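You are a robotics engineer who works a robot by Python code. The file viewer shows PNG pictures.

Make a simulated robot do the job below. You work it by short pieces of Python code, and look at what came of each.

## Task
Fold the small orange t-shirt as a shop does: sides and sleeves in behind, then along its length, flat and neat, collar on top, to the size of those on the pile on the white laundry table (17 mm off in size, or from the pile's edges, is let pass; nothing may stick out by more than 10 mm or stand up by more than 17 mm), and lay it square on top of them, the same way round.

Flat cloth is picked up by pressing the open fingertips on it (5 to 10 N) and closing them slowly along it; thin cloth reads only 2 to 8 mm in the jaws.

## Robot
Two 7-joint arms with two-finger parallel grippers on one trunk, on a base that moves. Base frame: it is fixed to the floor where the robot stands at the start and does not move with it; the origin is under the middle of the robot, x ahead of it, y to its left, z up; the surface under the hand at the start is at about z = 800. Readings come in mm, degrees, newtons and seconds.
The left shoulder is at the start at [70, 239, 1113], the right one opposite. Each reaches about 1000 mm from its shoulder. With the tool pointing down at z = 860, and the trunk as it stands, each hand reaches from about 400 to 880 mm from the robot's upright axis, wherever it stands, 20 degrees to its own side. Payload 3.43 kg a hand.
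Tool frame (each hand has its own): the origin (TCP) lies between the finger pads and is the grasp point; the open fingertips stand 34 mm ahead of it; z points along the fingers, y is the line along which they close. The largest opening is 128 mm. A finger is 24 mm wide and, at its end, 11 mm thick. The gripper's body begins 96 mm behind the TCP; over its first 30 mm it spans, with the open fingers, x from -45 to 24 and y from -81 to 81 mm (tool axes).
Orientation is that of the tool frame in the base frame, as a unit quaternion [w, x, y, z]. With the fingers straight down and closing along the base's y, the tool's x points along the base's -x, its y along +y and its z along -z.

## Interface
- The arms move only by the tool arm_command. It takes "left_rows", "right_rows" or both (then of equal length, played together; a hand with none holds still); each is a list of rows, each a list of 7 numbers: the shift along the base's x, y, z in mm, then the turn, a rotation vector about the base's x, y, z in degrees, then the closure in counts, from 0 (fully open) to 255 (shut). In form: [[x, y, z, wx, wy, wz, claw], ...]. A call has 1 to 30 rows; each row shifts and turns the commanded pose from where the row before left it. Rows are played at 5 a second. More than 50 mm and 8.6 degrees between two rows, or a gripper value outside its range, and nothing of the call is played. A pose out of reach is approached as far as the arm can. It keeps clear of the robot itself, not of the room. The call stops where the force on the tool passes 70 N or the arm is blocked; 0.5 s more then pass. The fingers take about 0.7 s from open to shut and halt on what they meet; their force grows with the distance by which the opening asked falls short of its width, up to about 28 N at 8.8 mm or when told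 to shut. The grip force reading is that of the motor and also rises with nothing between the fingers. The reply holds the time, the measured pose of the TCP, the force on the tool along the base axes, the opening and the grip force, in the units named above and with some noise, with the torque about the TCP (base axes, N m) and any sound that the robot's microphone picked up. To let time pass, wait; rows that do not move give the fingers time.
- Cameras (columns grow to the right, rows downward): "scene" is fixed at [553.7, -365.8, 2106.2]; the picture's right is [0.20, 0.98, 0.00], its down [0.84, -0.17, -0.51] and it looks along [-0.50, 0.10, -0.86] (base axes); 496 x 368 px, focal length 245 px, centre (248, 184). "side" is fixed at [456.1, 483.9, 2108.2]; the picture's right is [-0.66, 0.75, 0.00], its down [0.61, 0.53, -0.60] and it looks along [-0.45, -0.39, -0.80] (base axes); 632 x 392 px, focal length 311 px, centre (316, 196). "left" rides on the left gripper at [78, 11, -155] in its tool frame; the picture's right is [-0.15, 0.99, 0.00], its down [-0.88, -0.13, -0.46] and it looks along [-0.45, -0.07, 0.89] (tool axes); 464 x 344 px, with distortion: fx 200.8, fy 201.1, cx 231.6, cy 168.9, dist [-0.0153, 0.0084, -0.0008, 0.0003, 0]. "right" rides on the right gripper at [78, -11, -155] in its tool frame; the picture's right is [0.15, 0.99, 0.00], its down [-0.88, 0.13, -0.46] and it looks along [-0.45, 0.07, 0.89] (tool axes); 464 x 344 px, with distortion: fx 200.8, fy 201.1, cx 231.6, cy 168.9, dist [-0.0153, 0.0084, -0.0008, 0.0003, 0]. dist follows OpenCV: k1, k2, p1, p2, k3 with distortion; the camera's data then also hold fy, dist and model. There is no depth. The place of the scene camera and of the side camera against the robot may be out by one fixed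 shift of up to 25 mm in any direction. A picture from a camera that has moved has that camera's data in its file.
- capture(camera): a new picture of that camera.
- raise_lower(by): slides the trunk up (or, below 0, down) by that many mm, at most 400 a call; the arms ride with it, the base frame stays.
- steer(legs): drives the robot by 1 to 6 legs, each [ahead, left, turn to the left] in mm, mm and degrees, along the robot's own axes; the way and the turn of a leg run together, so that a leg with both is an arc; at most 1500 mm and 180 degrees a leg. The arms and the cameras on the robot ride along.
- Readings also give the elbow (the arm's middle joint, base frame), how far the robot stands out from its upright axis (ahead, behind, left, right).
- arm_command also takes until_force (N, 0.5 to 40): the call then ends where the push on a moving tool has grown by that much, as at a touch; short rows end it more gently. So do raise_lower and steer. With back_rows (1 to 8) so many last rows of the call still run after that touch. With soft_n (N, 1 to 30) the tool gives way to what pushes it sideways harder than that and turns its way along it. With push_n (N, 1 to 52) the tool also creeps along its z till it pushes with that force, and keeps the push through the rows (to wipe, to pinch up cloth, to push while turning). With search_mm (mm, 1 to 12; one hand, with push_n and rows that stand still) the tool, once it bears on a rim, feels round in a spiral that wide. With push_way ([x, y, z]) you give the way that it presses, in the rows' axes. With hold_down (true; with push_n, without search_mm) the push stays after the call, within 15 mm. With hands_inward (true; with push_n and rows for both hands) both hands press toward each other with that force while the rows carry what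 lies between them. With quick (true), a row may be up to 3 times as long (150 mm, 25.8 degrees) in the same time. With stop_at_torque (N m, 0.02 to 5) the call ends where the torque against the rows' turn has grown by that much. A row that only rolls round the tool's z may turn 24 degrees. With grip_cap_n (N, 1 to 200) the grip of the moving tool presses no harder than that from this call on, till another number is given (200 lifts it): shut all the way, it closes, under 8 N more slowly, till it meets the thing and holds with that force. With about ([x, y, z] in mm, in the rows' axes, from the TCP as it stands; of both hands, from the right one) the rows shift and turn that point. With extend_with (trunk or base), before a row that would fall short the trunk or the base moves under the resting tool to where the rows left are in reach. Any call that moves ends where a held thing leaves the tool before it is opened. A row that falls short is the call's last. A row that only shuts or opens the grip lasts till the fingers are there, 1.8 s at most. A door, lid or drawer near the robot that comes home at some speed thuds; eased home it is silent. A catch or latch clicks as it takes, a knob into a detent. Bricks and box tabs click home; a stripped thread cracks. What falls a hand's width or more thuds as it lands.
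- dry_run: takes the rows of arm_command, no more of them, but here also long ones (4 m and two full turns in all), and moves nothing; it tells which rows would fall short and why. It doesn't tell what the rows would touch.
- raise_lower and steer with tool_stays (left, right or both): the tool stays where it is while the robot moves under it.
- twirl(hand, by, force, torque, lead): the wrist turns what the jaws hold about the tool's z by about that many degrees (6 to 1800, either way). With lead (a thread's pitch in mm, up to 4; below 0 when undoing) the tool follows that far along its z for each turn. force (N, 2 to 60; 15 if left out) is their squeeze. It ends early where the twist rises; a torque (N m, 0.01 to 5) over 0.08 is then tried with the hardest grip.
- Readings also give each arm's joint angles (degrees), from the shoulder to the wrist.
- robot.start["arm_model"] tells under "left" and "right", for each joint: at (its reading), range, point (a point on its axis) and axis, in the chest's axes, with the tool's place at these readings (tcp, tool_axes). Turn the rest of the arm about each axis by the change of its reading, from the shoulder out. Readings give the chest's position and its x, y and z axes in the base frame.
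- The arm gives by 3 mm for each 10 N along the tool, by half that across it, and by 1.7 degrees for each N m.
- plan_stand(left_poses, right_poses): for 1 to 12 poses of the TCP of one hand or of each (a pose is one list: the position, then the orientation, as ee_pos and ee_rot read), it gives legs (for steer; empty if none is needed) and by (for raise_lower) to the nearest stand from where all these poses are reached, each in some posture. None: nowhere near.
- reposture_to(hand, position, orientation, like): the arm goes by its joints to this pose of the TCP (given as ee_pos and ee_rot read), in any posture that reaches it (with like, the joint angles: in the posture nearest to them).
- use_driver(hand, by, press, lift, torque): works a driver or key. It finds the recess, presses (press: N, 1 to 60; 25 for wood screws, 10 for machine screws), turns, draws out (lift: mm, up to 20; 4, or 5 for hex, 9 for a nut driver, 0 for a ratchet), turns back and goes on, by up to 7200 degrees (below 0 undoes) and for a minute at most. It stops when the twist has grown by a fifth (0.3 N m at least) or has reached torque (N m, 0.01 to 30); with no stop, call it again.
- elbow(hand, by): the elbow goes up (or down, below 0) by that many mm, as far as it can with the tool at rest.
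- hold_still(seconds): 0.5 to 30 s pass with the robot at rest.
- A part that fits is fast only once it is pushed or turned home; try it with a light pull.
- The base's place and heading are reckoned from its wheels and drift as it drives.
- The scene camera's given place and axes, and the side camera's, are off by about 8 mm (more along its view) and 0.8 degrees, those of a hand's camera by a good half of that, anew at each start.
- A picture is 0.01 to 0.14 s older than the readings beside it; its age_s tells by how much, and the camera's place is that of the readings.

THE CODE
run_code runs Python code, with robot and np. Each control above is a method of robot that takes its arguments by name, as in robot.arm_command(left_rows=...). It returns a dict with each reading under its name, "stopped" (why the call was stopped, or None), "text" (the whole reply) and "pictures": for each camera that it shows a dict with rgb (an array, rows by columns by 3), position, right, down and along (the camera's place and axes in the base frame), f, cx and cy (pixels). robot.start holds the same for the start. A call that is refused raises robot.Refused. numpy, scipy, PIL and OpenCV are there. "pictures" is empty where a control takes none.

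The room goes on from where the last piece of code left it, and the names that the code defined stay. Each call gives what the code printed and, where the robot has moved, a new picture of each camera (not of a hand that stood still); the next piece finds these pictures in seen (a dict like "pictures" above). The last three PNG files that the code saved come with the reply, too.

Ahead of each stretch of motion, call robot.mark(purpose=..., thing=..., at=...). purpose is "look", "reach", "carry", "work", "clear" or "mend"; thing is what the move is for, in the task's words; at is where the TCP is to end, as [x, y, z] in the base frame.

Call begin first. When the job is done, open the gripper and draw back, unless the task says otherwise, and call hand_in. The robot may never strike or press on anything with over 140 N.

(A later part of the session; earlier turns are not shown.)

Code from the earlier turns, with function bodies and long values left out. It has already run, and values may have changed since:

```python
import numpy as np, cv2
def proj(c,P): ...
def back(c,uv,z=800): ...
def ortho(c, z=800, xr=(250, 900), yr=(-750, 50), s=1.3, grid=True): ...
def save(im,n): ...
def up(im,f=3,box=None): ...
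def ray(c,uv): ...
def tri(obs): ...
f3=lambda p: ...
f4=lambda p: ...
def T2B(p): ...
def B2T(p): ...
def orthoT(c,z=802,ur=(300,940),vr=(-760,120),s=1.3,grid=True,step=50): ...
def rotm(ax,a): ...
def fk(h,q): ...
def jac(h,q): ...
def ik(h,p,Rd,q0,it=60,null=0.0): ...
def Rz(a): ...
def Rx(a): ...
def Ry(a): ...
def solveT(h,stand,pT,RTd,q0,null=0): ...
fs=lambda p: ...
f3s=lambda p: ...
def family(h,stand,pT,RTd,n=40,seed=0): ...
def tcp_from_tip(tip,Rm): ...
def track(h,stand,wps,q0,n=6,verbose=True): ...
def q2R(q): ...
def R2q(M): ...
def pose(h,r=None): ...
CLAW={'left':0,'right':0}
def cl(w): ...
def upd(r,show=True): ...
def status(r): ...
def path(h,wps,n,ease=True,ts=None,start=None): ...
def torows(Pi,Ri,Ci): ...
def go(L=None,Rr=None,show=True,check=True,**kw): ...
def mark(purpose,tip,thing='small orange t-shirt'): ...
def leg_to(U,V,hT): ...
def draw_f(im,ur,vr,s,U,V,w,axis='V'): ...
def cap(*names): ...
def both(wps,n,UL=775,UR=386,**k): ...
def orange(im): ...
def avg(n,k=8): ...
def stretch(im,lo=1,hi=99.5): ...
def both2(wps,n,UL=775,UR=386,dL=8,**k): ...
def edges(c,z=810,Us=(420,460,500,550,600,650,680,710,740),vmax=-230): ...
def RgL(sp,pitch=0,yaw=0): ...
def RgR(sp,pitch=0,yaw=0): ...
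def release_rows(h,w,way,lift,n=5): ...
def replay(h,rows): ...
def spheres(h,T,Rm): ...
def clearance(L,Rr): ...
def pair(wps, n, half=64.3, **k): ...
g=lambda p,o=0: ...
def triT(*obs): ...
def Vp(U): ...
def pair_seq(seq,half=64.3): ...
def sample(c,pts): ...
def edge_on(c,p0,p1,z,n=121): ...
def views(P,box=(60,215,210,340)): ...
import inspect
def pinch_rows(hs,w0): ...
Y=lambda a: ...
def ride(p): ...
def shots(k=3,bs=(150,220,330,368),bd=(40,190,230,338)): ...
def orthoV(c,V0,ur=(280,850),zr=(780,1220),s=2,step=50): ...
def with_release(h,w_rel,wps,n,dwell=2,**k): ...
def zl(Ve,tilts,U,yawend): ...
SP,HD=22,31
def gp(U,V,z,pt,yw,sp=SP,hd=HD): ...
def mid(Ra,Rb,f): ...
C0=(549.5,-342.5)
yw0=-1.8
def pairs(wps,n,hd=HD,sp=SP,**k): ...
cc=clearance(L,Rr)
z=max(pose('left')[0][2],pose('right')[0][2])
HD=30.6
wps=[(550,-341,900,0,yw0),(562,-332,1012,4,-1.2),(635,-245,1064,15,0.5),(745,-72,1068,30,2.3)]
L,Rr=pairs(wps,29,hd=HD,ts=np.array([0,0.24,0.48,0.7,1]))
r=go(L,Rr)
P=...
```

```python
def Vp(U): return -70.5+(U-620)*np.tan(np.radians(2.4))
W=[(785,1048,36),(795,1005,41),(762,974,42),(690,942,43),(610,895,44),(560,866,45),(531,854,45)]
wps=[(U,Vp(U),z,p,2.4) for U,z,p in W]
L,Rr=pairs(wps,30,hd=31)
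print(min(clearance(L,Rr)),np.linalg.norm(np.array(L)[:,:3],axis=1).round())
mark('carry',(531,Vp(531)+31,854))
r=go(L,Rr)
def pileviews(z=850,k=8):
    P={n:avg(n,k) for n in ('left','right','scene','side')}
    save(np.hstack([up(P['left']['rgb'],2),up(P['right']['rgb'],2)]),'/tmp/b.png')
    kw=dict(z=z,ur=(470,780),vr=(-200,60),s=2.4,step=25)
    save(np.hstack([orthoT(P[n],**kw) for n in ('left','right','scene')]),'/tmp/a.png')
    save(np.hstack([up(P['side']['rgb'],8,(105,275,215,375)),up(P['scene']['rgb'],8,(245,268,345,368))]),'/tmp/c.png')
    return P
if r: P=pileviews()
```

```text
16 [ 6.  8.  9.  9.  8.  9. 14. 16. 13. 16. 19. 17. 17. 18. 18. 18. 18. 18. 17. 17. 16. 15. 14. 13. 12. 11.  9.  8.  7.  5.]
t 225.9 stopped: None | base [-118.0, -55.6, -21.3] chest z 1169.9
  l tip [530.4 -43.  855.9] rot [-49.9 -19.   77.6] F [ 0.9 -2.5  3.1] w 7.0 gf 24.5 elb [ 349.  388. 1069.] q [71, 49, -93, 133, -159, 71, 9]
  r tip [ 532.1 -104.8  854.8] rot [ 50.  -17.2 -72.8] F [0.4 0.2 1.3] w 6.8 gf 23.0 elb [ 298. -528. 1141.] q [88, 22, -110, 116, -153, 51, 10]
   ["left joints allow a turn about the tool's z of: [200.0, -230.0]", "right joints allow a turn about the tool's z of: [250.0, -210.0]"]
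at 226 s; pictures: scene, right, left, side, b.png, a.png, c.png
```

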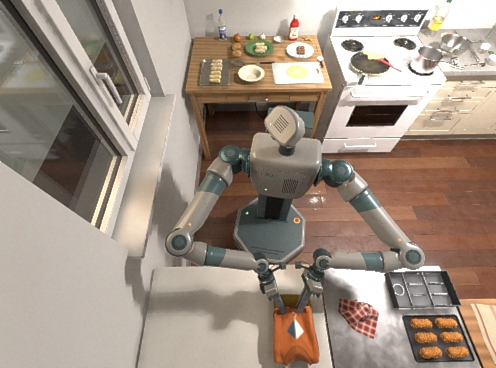

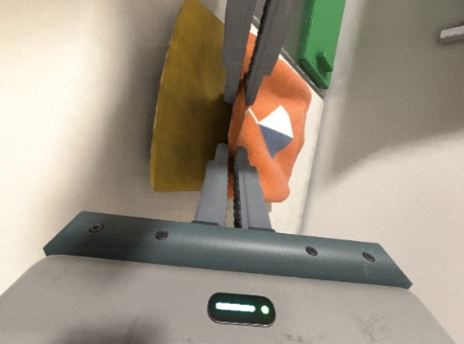

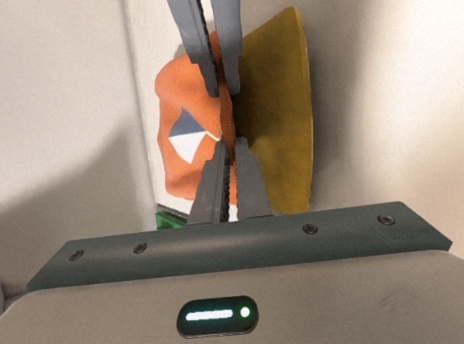

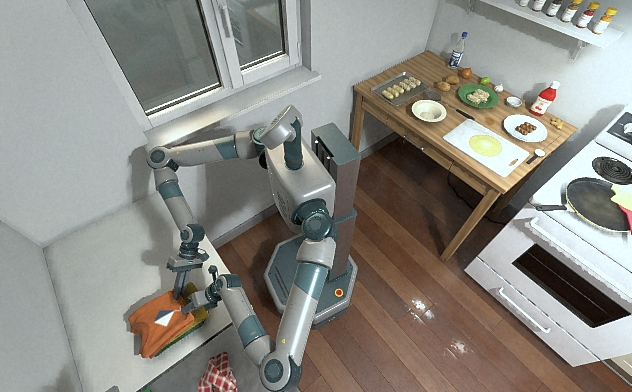

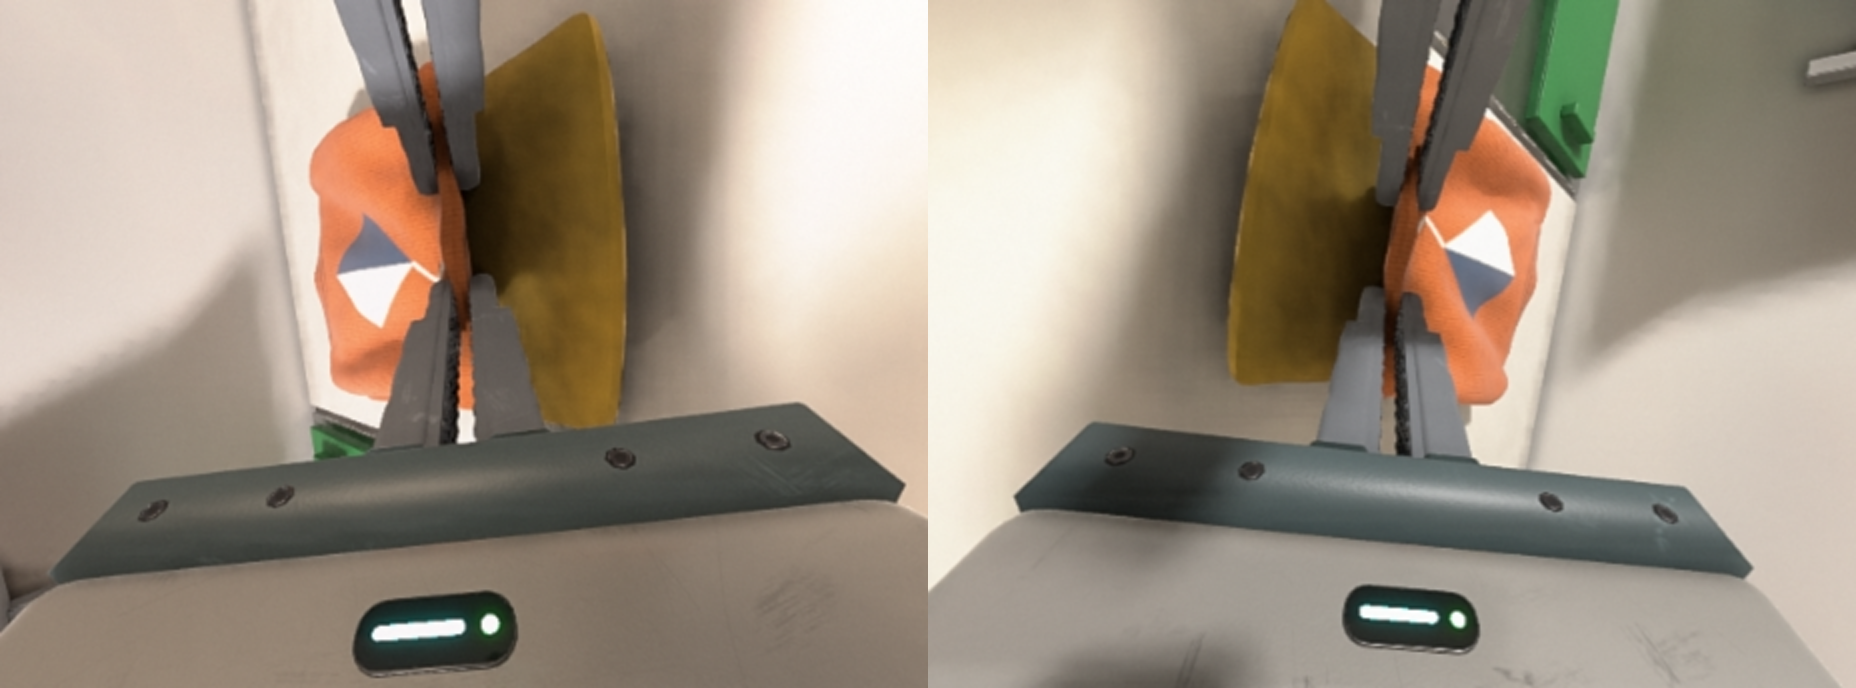

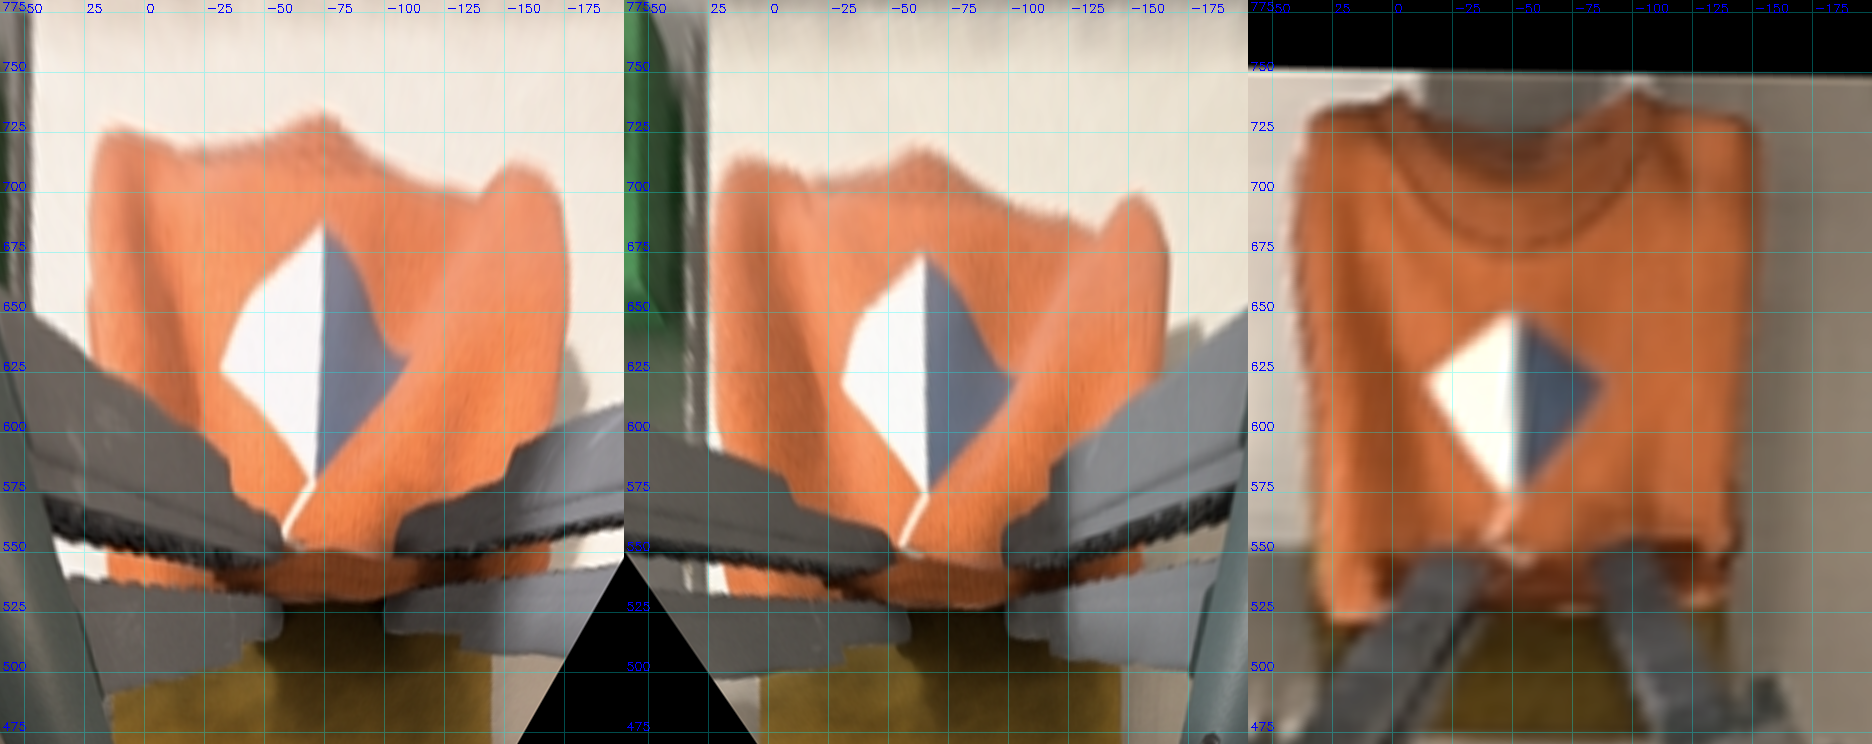

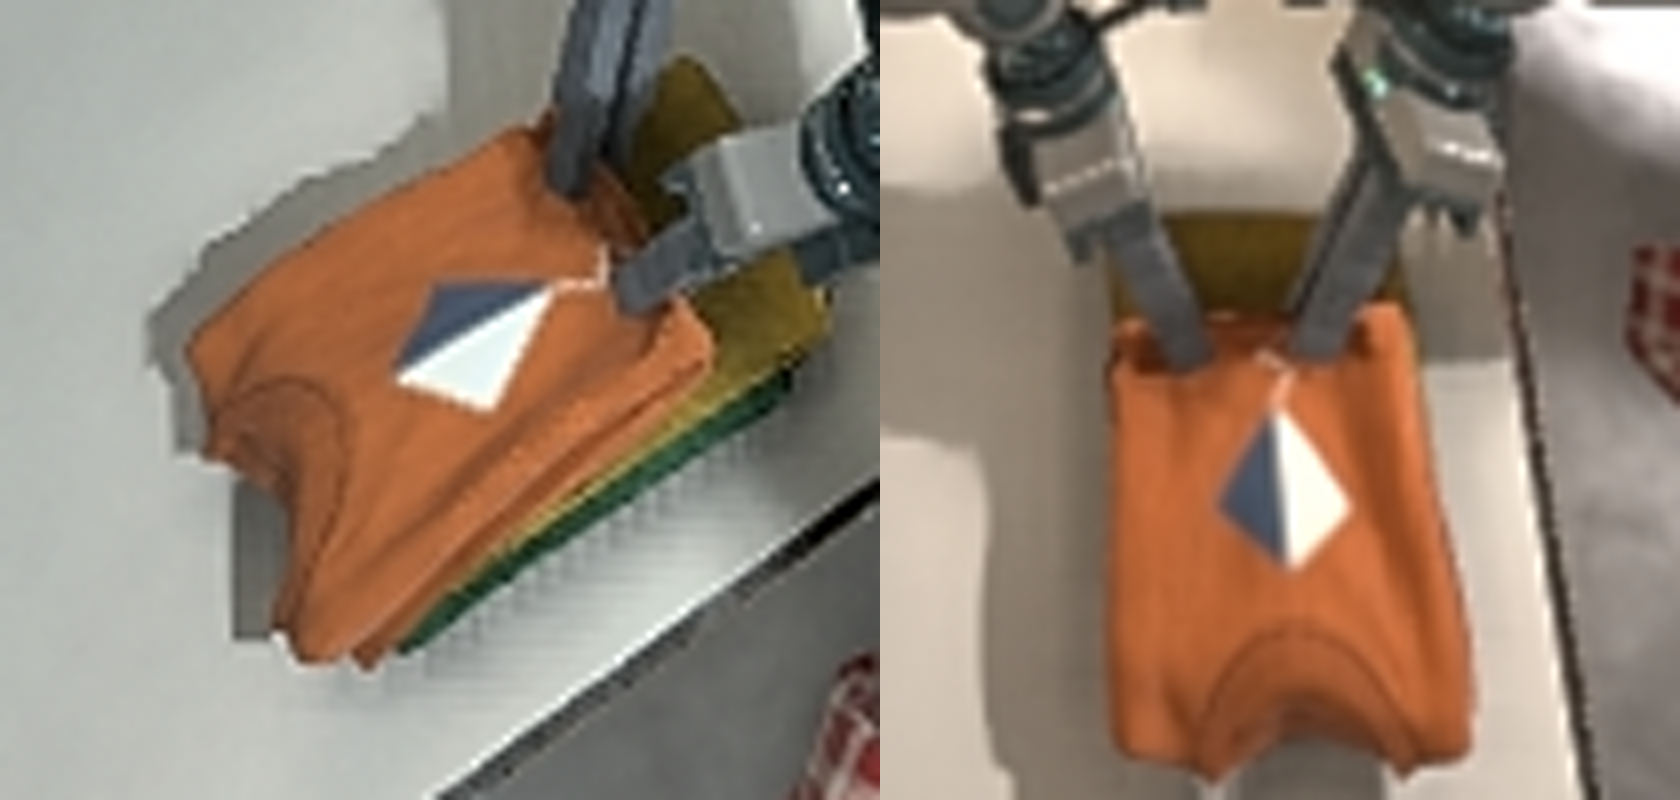

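```python
S0=robot.start['pictures']
kw=dict(z=826,ur=(420,780),vr=(-200,70),s=2.2,step=25)
Pn={n:avg(n,12) for n in ('scene','side')}
save(np.hstack([orthoT(S0['scene'],**kw),orthoT(Pn['scene'],**kw)]),'/tmp/a.png')
save(np.hstack([up(S0['side']['rgb'],8,(110,275,225,375)),up(Pn['side']['rgb'],8,(110,275,225,375))]),'/tmp/b.png')
kw=dict(z=812,ur=(420,780),vr=(-200,70),s=2.2,step=25)
save(np.hstack([orthoT(S0['side'],**kw),orthoT(Pn['side'],**kw)]),'/tmp/c.png')
```

```text
at 229 s; pictures: a.png, b.png, c.png
```

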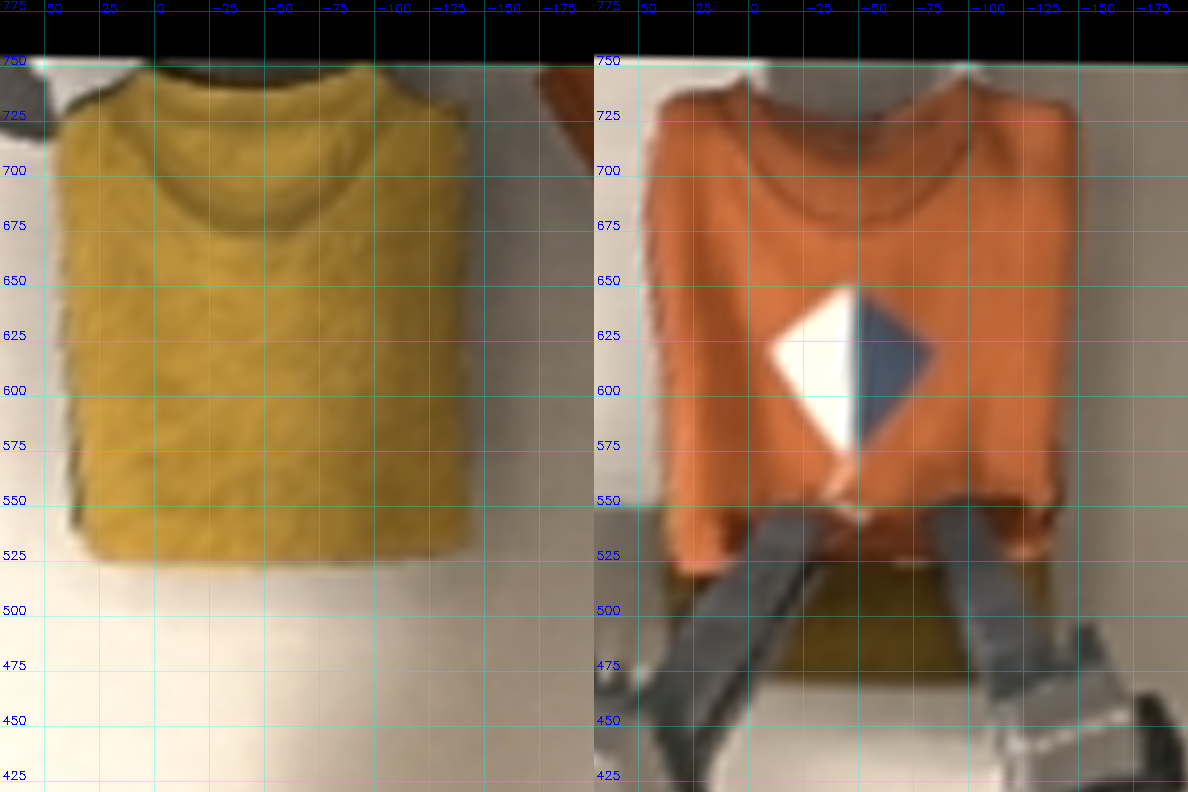

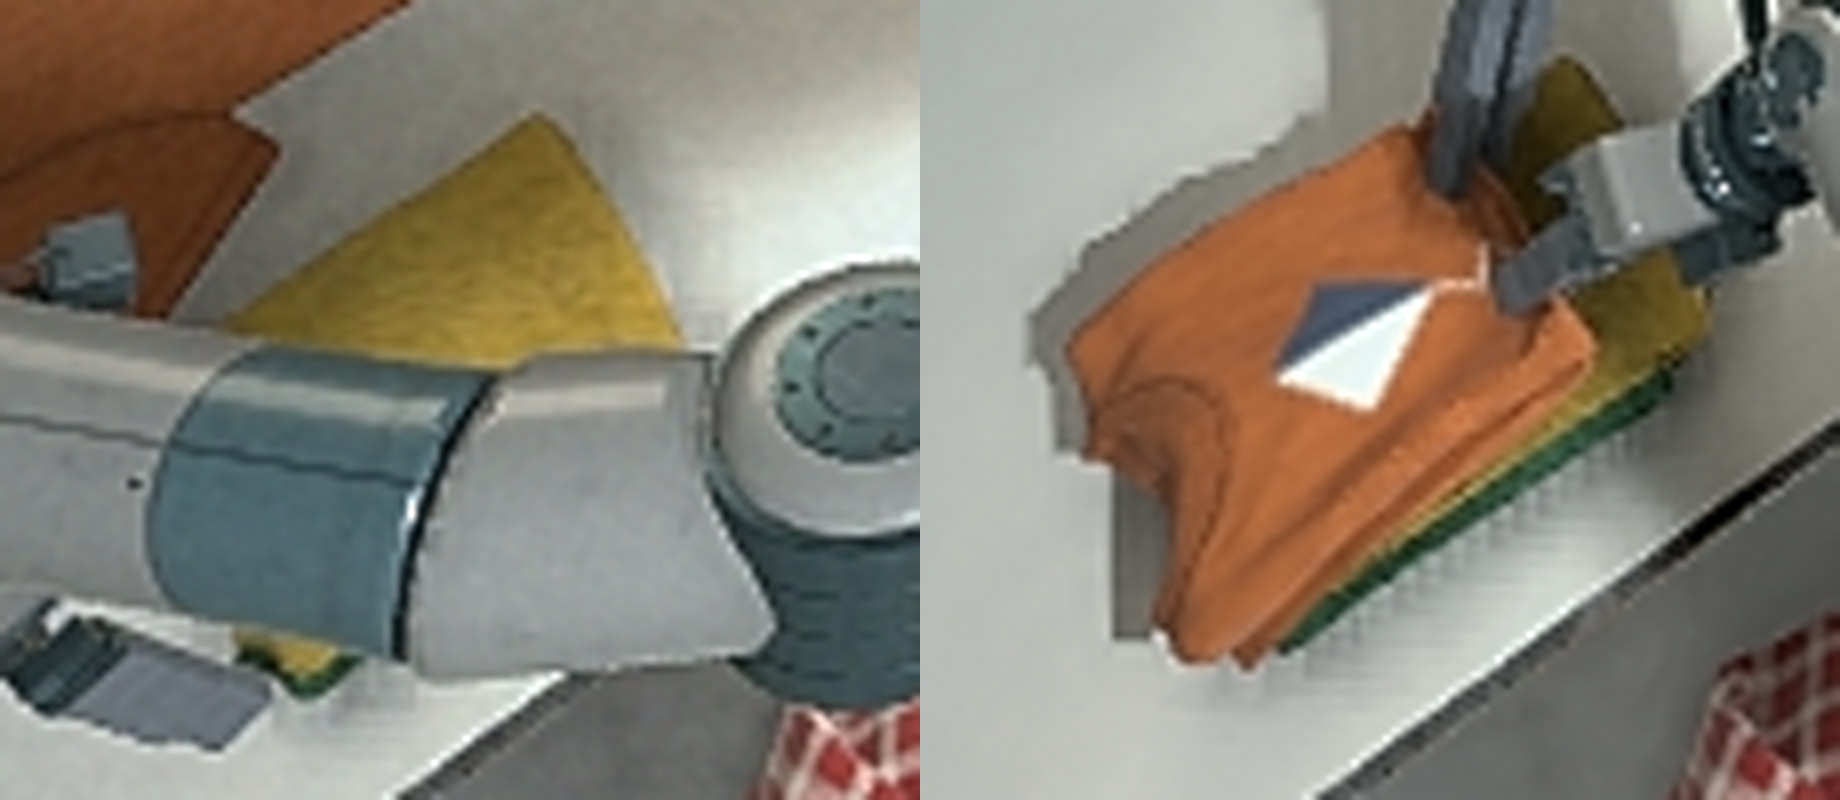

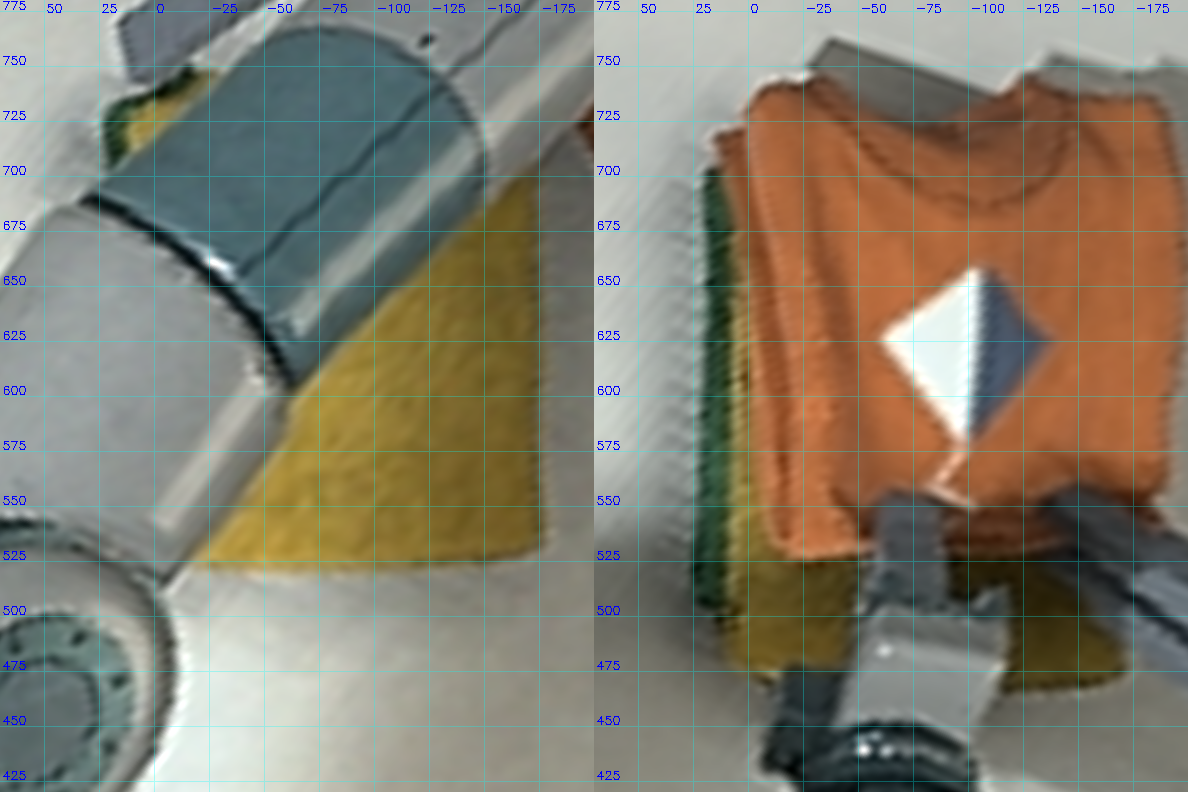

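```python
r=upd(robot.hold_still(seconds=0.5))
print({k:np.round(B2T(v),2) for k,v in r.items() if 'mean force' in k or 'moment' in k})
P={n:avg(n,12) for n in ('left','right')}
P.update(Pn)
save(np.hstack([up(stretch(P['left']['rgb']),4,(140,0,340,230)),up(stretch(P['right']['rgb']),4,(130,0,330,230))]),'/tmp/a.png')
for n in ('left','right'): print(n,B2T(P[n]['position']).round(1))
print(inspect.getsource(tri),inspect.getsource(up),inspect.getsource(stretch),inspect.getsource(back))
```

```text
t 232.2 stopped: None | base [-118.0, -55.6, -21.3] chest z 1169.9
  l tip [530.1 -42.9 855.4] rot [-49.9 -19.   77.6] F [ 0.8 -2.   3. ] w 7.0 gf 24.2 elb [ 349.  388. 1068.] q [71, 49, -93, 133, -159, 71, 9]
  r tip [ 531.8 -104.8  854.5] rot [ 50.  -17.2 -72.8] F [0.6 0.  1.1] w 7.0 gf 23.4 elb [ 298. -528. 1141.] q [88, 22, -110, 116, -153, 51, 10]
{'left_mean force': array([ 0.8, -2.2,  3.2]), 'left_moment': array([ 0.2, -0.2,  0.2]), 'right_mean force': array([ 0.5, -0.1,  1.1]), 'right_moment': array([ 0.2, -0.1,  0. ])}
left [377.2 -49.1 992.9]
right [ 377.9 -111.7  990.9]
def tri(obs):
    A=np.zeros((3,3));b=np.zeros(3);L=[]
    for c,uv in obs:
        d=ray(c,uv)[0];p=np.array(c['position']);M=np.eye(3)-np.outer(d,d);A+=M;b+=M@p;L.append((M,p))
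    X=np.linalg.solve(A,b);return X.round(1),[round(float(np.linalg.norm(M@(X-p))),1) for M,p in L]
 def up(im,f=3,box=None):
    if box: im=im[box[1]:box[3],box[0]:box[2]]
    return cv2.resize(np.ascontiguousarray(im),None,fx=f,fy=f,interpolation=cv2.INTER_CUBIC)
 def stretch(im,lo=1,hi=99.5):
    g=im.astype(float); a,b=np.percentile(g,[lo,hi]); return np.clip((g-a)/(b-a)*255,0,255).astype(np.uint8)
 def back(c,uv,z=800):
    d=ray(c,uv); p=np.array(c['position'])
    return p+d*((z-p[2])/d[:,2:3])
at 232 s; pictures: scene, side, a.png
```

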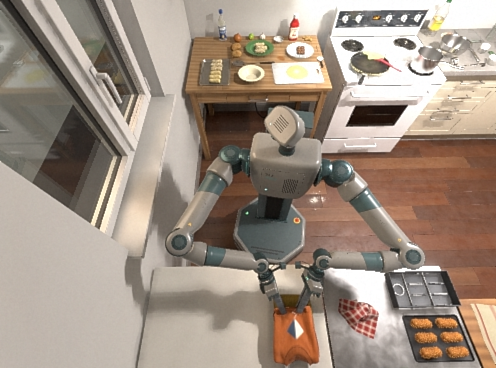

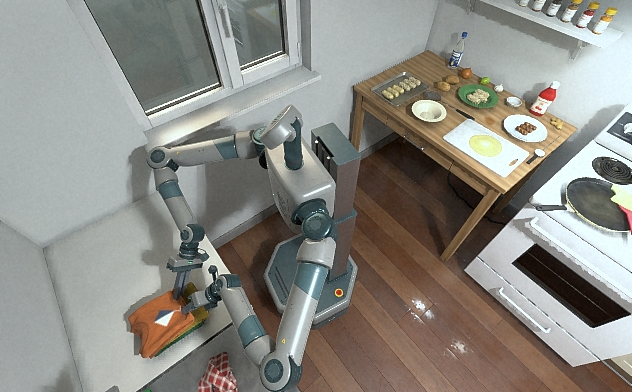

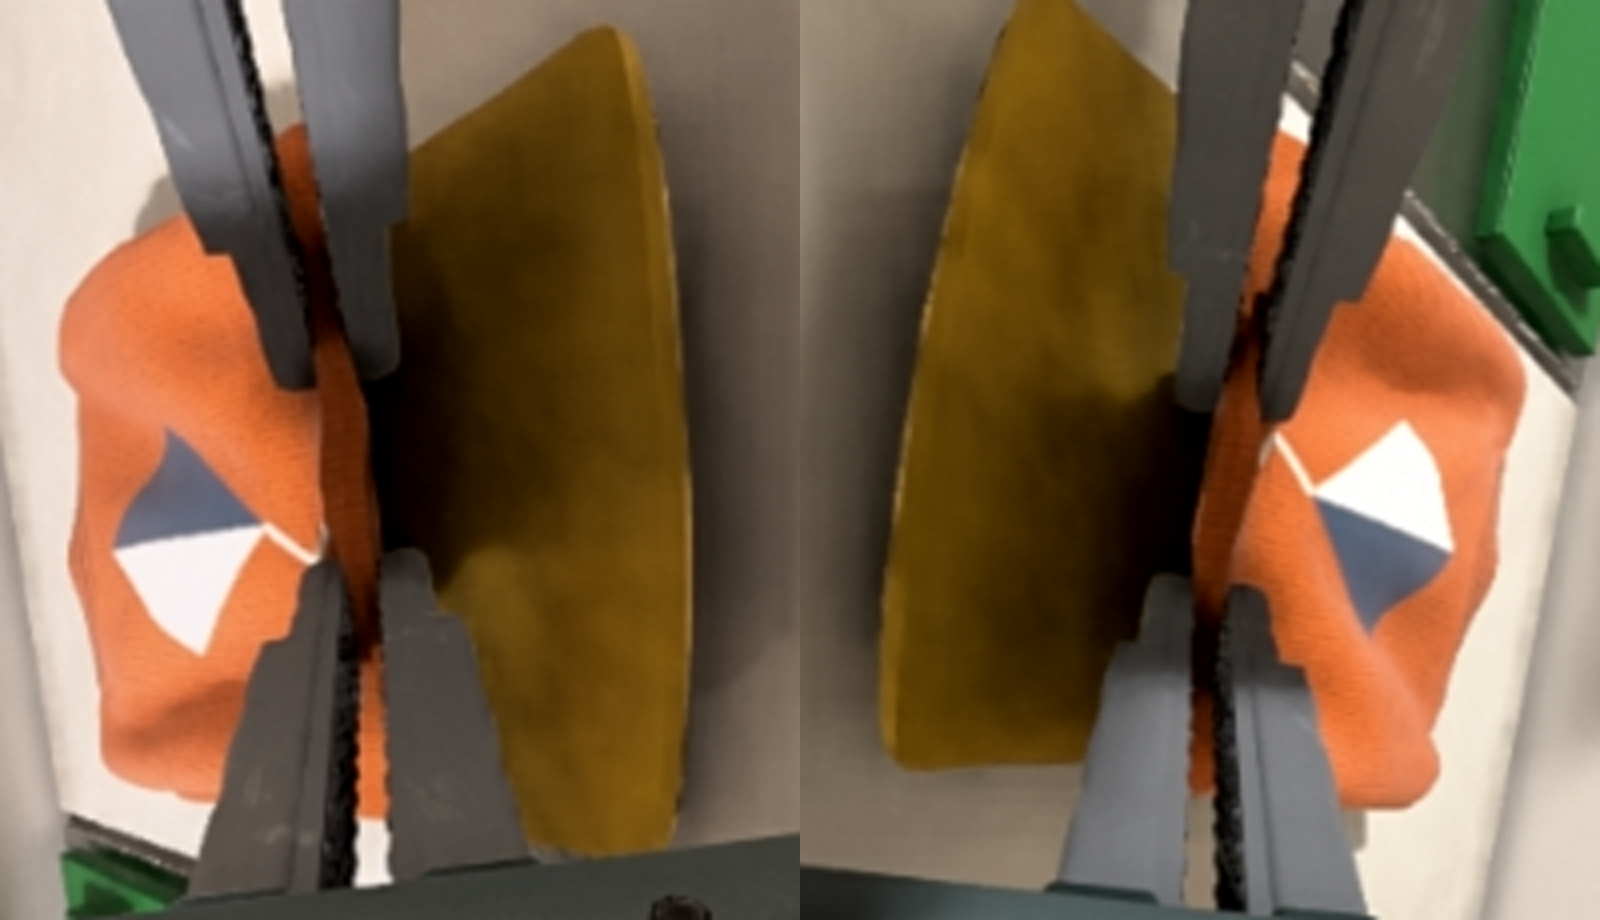

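```python
cl_,cr_=P['left'],P['right']
print('yellow near-right top',triT((cl_,(140+604/4,27/4)),(cr_,(130+(903-800)/4,768/4))))
print('kite bottom',triT((cl_,(140+266/4,526/4)),(cr_,(130+(1315-800)/4,497/4))))
print('kite top',triT((cl_,(140+114/4,550/4)),(cr_,(130+(1452-800)/4,552/4))))
print('kite left',triT((cl_,(140+202/4,652/4)),(cr_,(130+(1407-800)/4,423/4))))
print('kite right',triT((cl_,(140+166/4,430/4)),(cr_,(130+(1370-800)/4,635/4))))
for z in (818,826,832,838):
    print(z,'near edge mid L',B2T(back(cl_,np.array([[140+690/4,520/4]]),z)[0]).round(1),'R',B2T(back(cr_,np.array([[130+(897-800)/4,480/4]]),z)[0]).round(1),
      'top rim L',B2T(back(cl_,np.array([[140+668/4,520/4]]),z)[0]).round(1))
# side + scene camera triangulation of kite corners and yellow corner
cs,cd=P['scene'],P['side']
save(np.hstack([up(cd['rgb'],12,(120,280,215,365)),up(cs['rgb'],12,(265,283,330,368))]),'/tmp/a.png')
```

```text
yellow near-right top (array([ 463.5, -150.3,  839.3]), [0.5, 0.5])
kite bottom (array([568.6, -68.9, 856.2]), [0.2, 0.2])
kite top (array([641.8, -70.4, 867.2]), [1.7, 1.7])
kite left (array([617.4, -32.7, 853.5]), [0.6, 0.6])
kite right (array([ 608. , -104.1,  860.5]), [1.5, 1.5])
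818 near edge mid L [462.3 -55.7 818. ] R [464.4 -90.6 818. ] top rim L [467.5 -56.4 818. ]
826 near edge mid L [458.5 -55.4 826. ] R [460.4 -91.6 826. ] top rim L [463.3 -56.  826. ]
832 near edge mid L [455.5 -55.2 832. ] R [457.4 -92.3 832. ] top rim L [460.2 -55.8 832. ]
838 near edge mid L [452.6 -55.  838. ] R [454.4 -93.  838. ] top rim L [457.1 -55.5 838. ]
at 232 s; pictures: a.png
```

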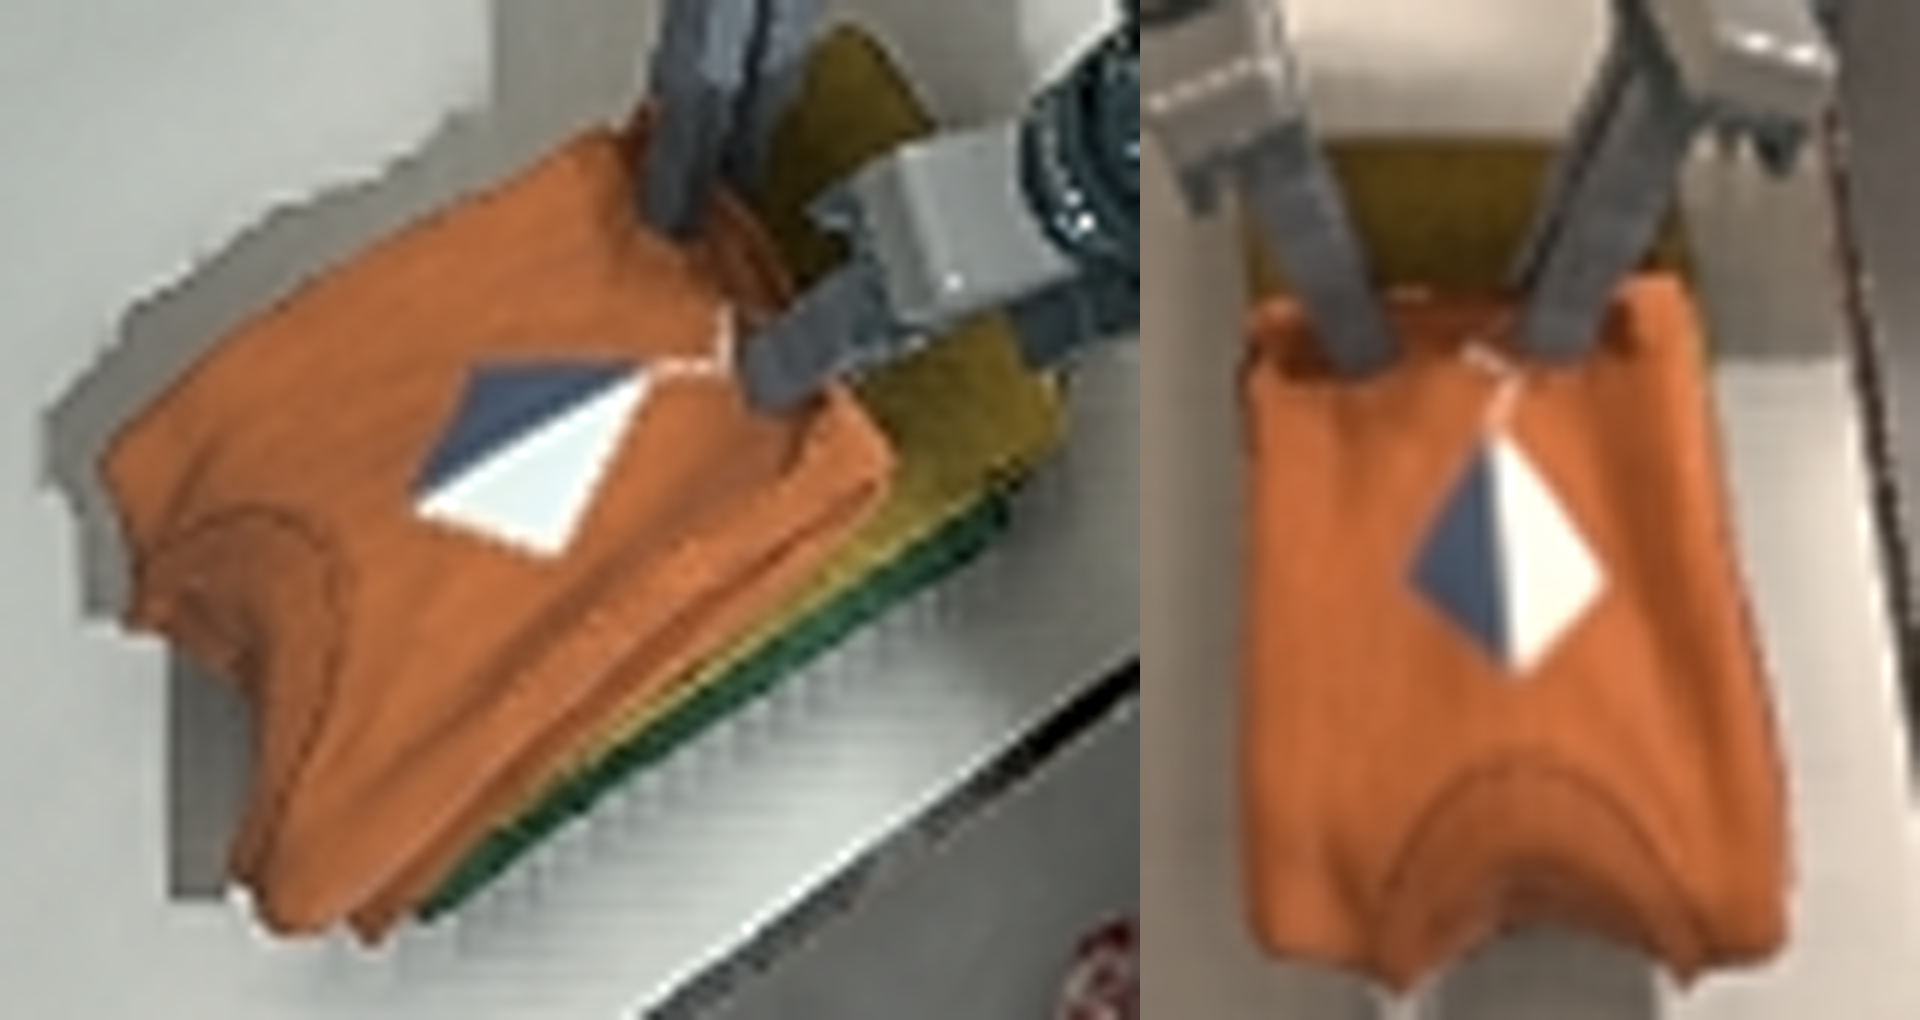

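```python
kw=dict(z=836,ur=(430,600),vr=(-190,50),s=3.6,step=25)
save(np.hstack([stretch(orthoT(P[n],**kw)) for n in ('left','right')]),'/tmp/a.png')
kw=dict(z=836,ur=(430,770),vr=(-190,70),s=2.6,step=25)
save(np.hstack([stretch(orthoT(S0['scene'],**kw)),stretch(orthoT(P['scene'],**kw))]),'/tmp/b.png')
for pt in (45,40):
    W=[(556,900,44),(586,940,42),(527,940,42),(500,900,pt),(484,872,pt),(477,859,pt)]
    L,Rr=pairs([(U,Vp(U),z,p,2.4) for U,z,p in W],24,hd=31)
    print(pt,robot.dry_run(left_rows=L,right_rows=Rr)['text'][:700])
```

```text
45 every row is in reach
40 every row is in reach
at 232 s; pictures: scene, side, a.png, b.png
```

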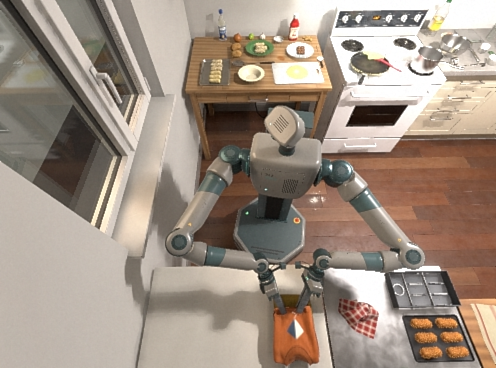

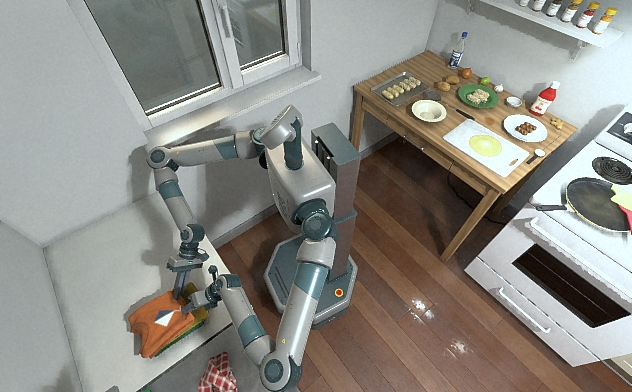

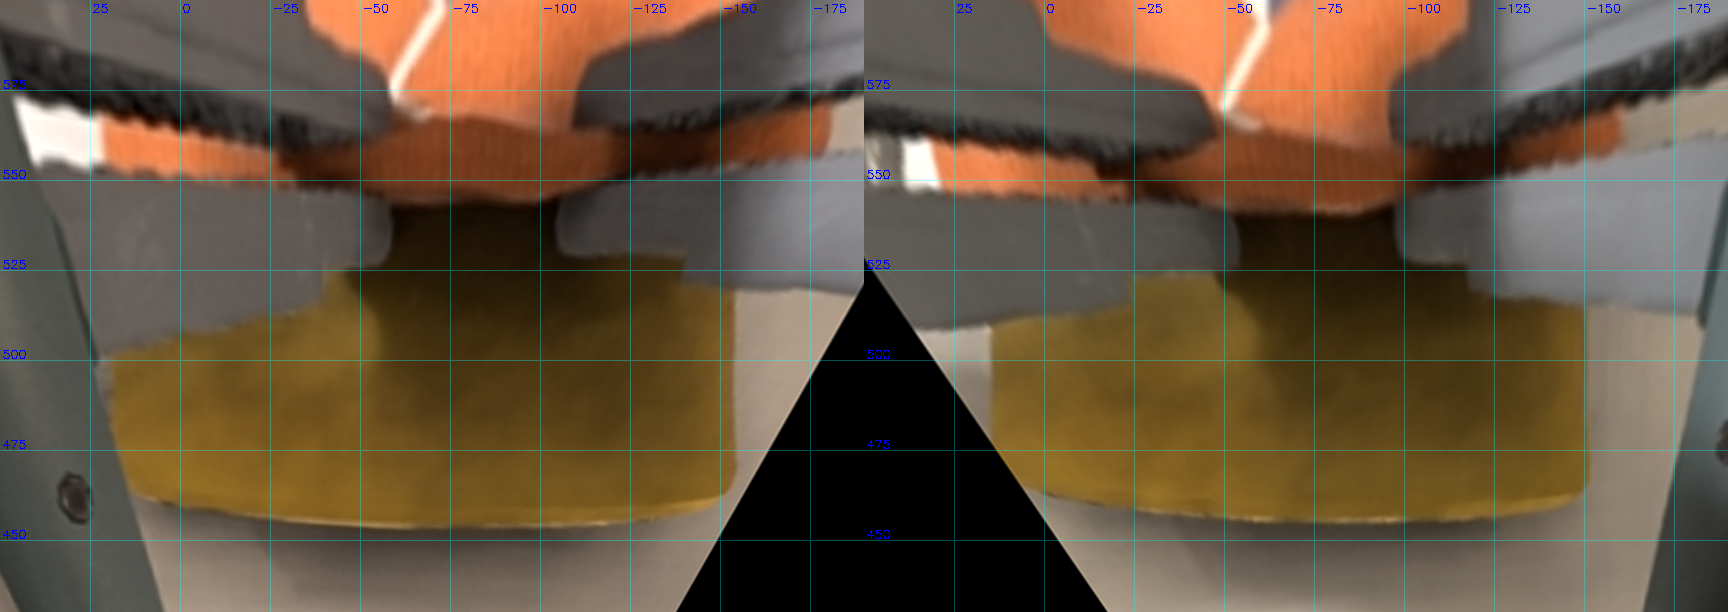

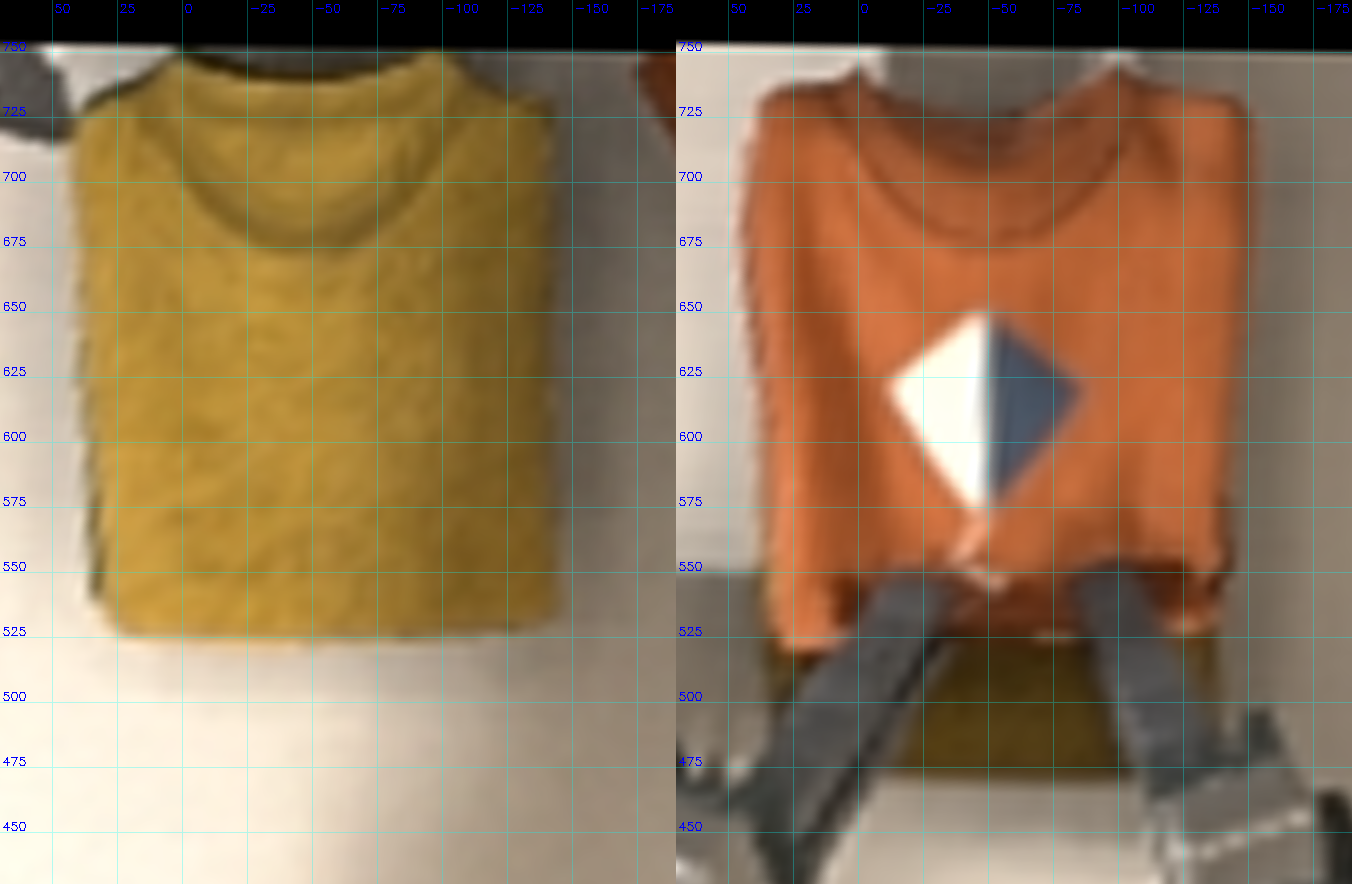

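```python
W=[(541,-73,880,45,2.2),(562,-70,912,44,1.8),(580,-66,940,42,1.4),(562,-65,948,42,1.0),(529,-65.5,945,42,1.0)]
L,Rr=pairs(W,16,hd=31)
print(min(clearance(L,Rr)),np.linalg.norm(np.array(L)[:,:3],axis=1).round())
mark('mend',(529,-35,945))
r=go(L,Rr)
if r:
    P=pileviews(z=836)
```

```text
17 [ 4.  6.  8.  9. 11. 12. 13. 15. 15.  9. 13. 11.  9.  8.  6.  5.]
t 237.0 stopped: None | base [-118.0, -55.6, -21.3] chest z 1171.3
  l tip [528.4 -36.3 943.7] rot [-48.  -16.3  77.7] F [-1.  -1.7  0.5] w 6.8 gf 24.0 elb [ 352.  400. 1134.] q [82, 51, -89, 136, -141, 73, 5]
  r tip [528.9 -98.3 944.3] rot [ 48.  -15.1 -75.7] F [-1.3 -0.7 -0.6] w 6.8 gf 23.1 elb [ 298. -522. 1229.] q [99, 21, -108, 118, -136, 52, 9]
   ["left joints allow a turn about the tool's z of: [220.0, -230.0]", "right joints allow a turn about the tool's z of: [240.0, -230.0]"]
at 237 s; pictures: scene, right, left, side, b.png, a.png, c.png
```

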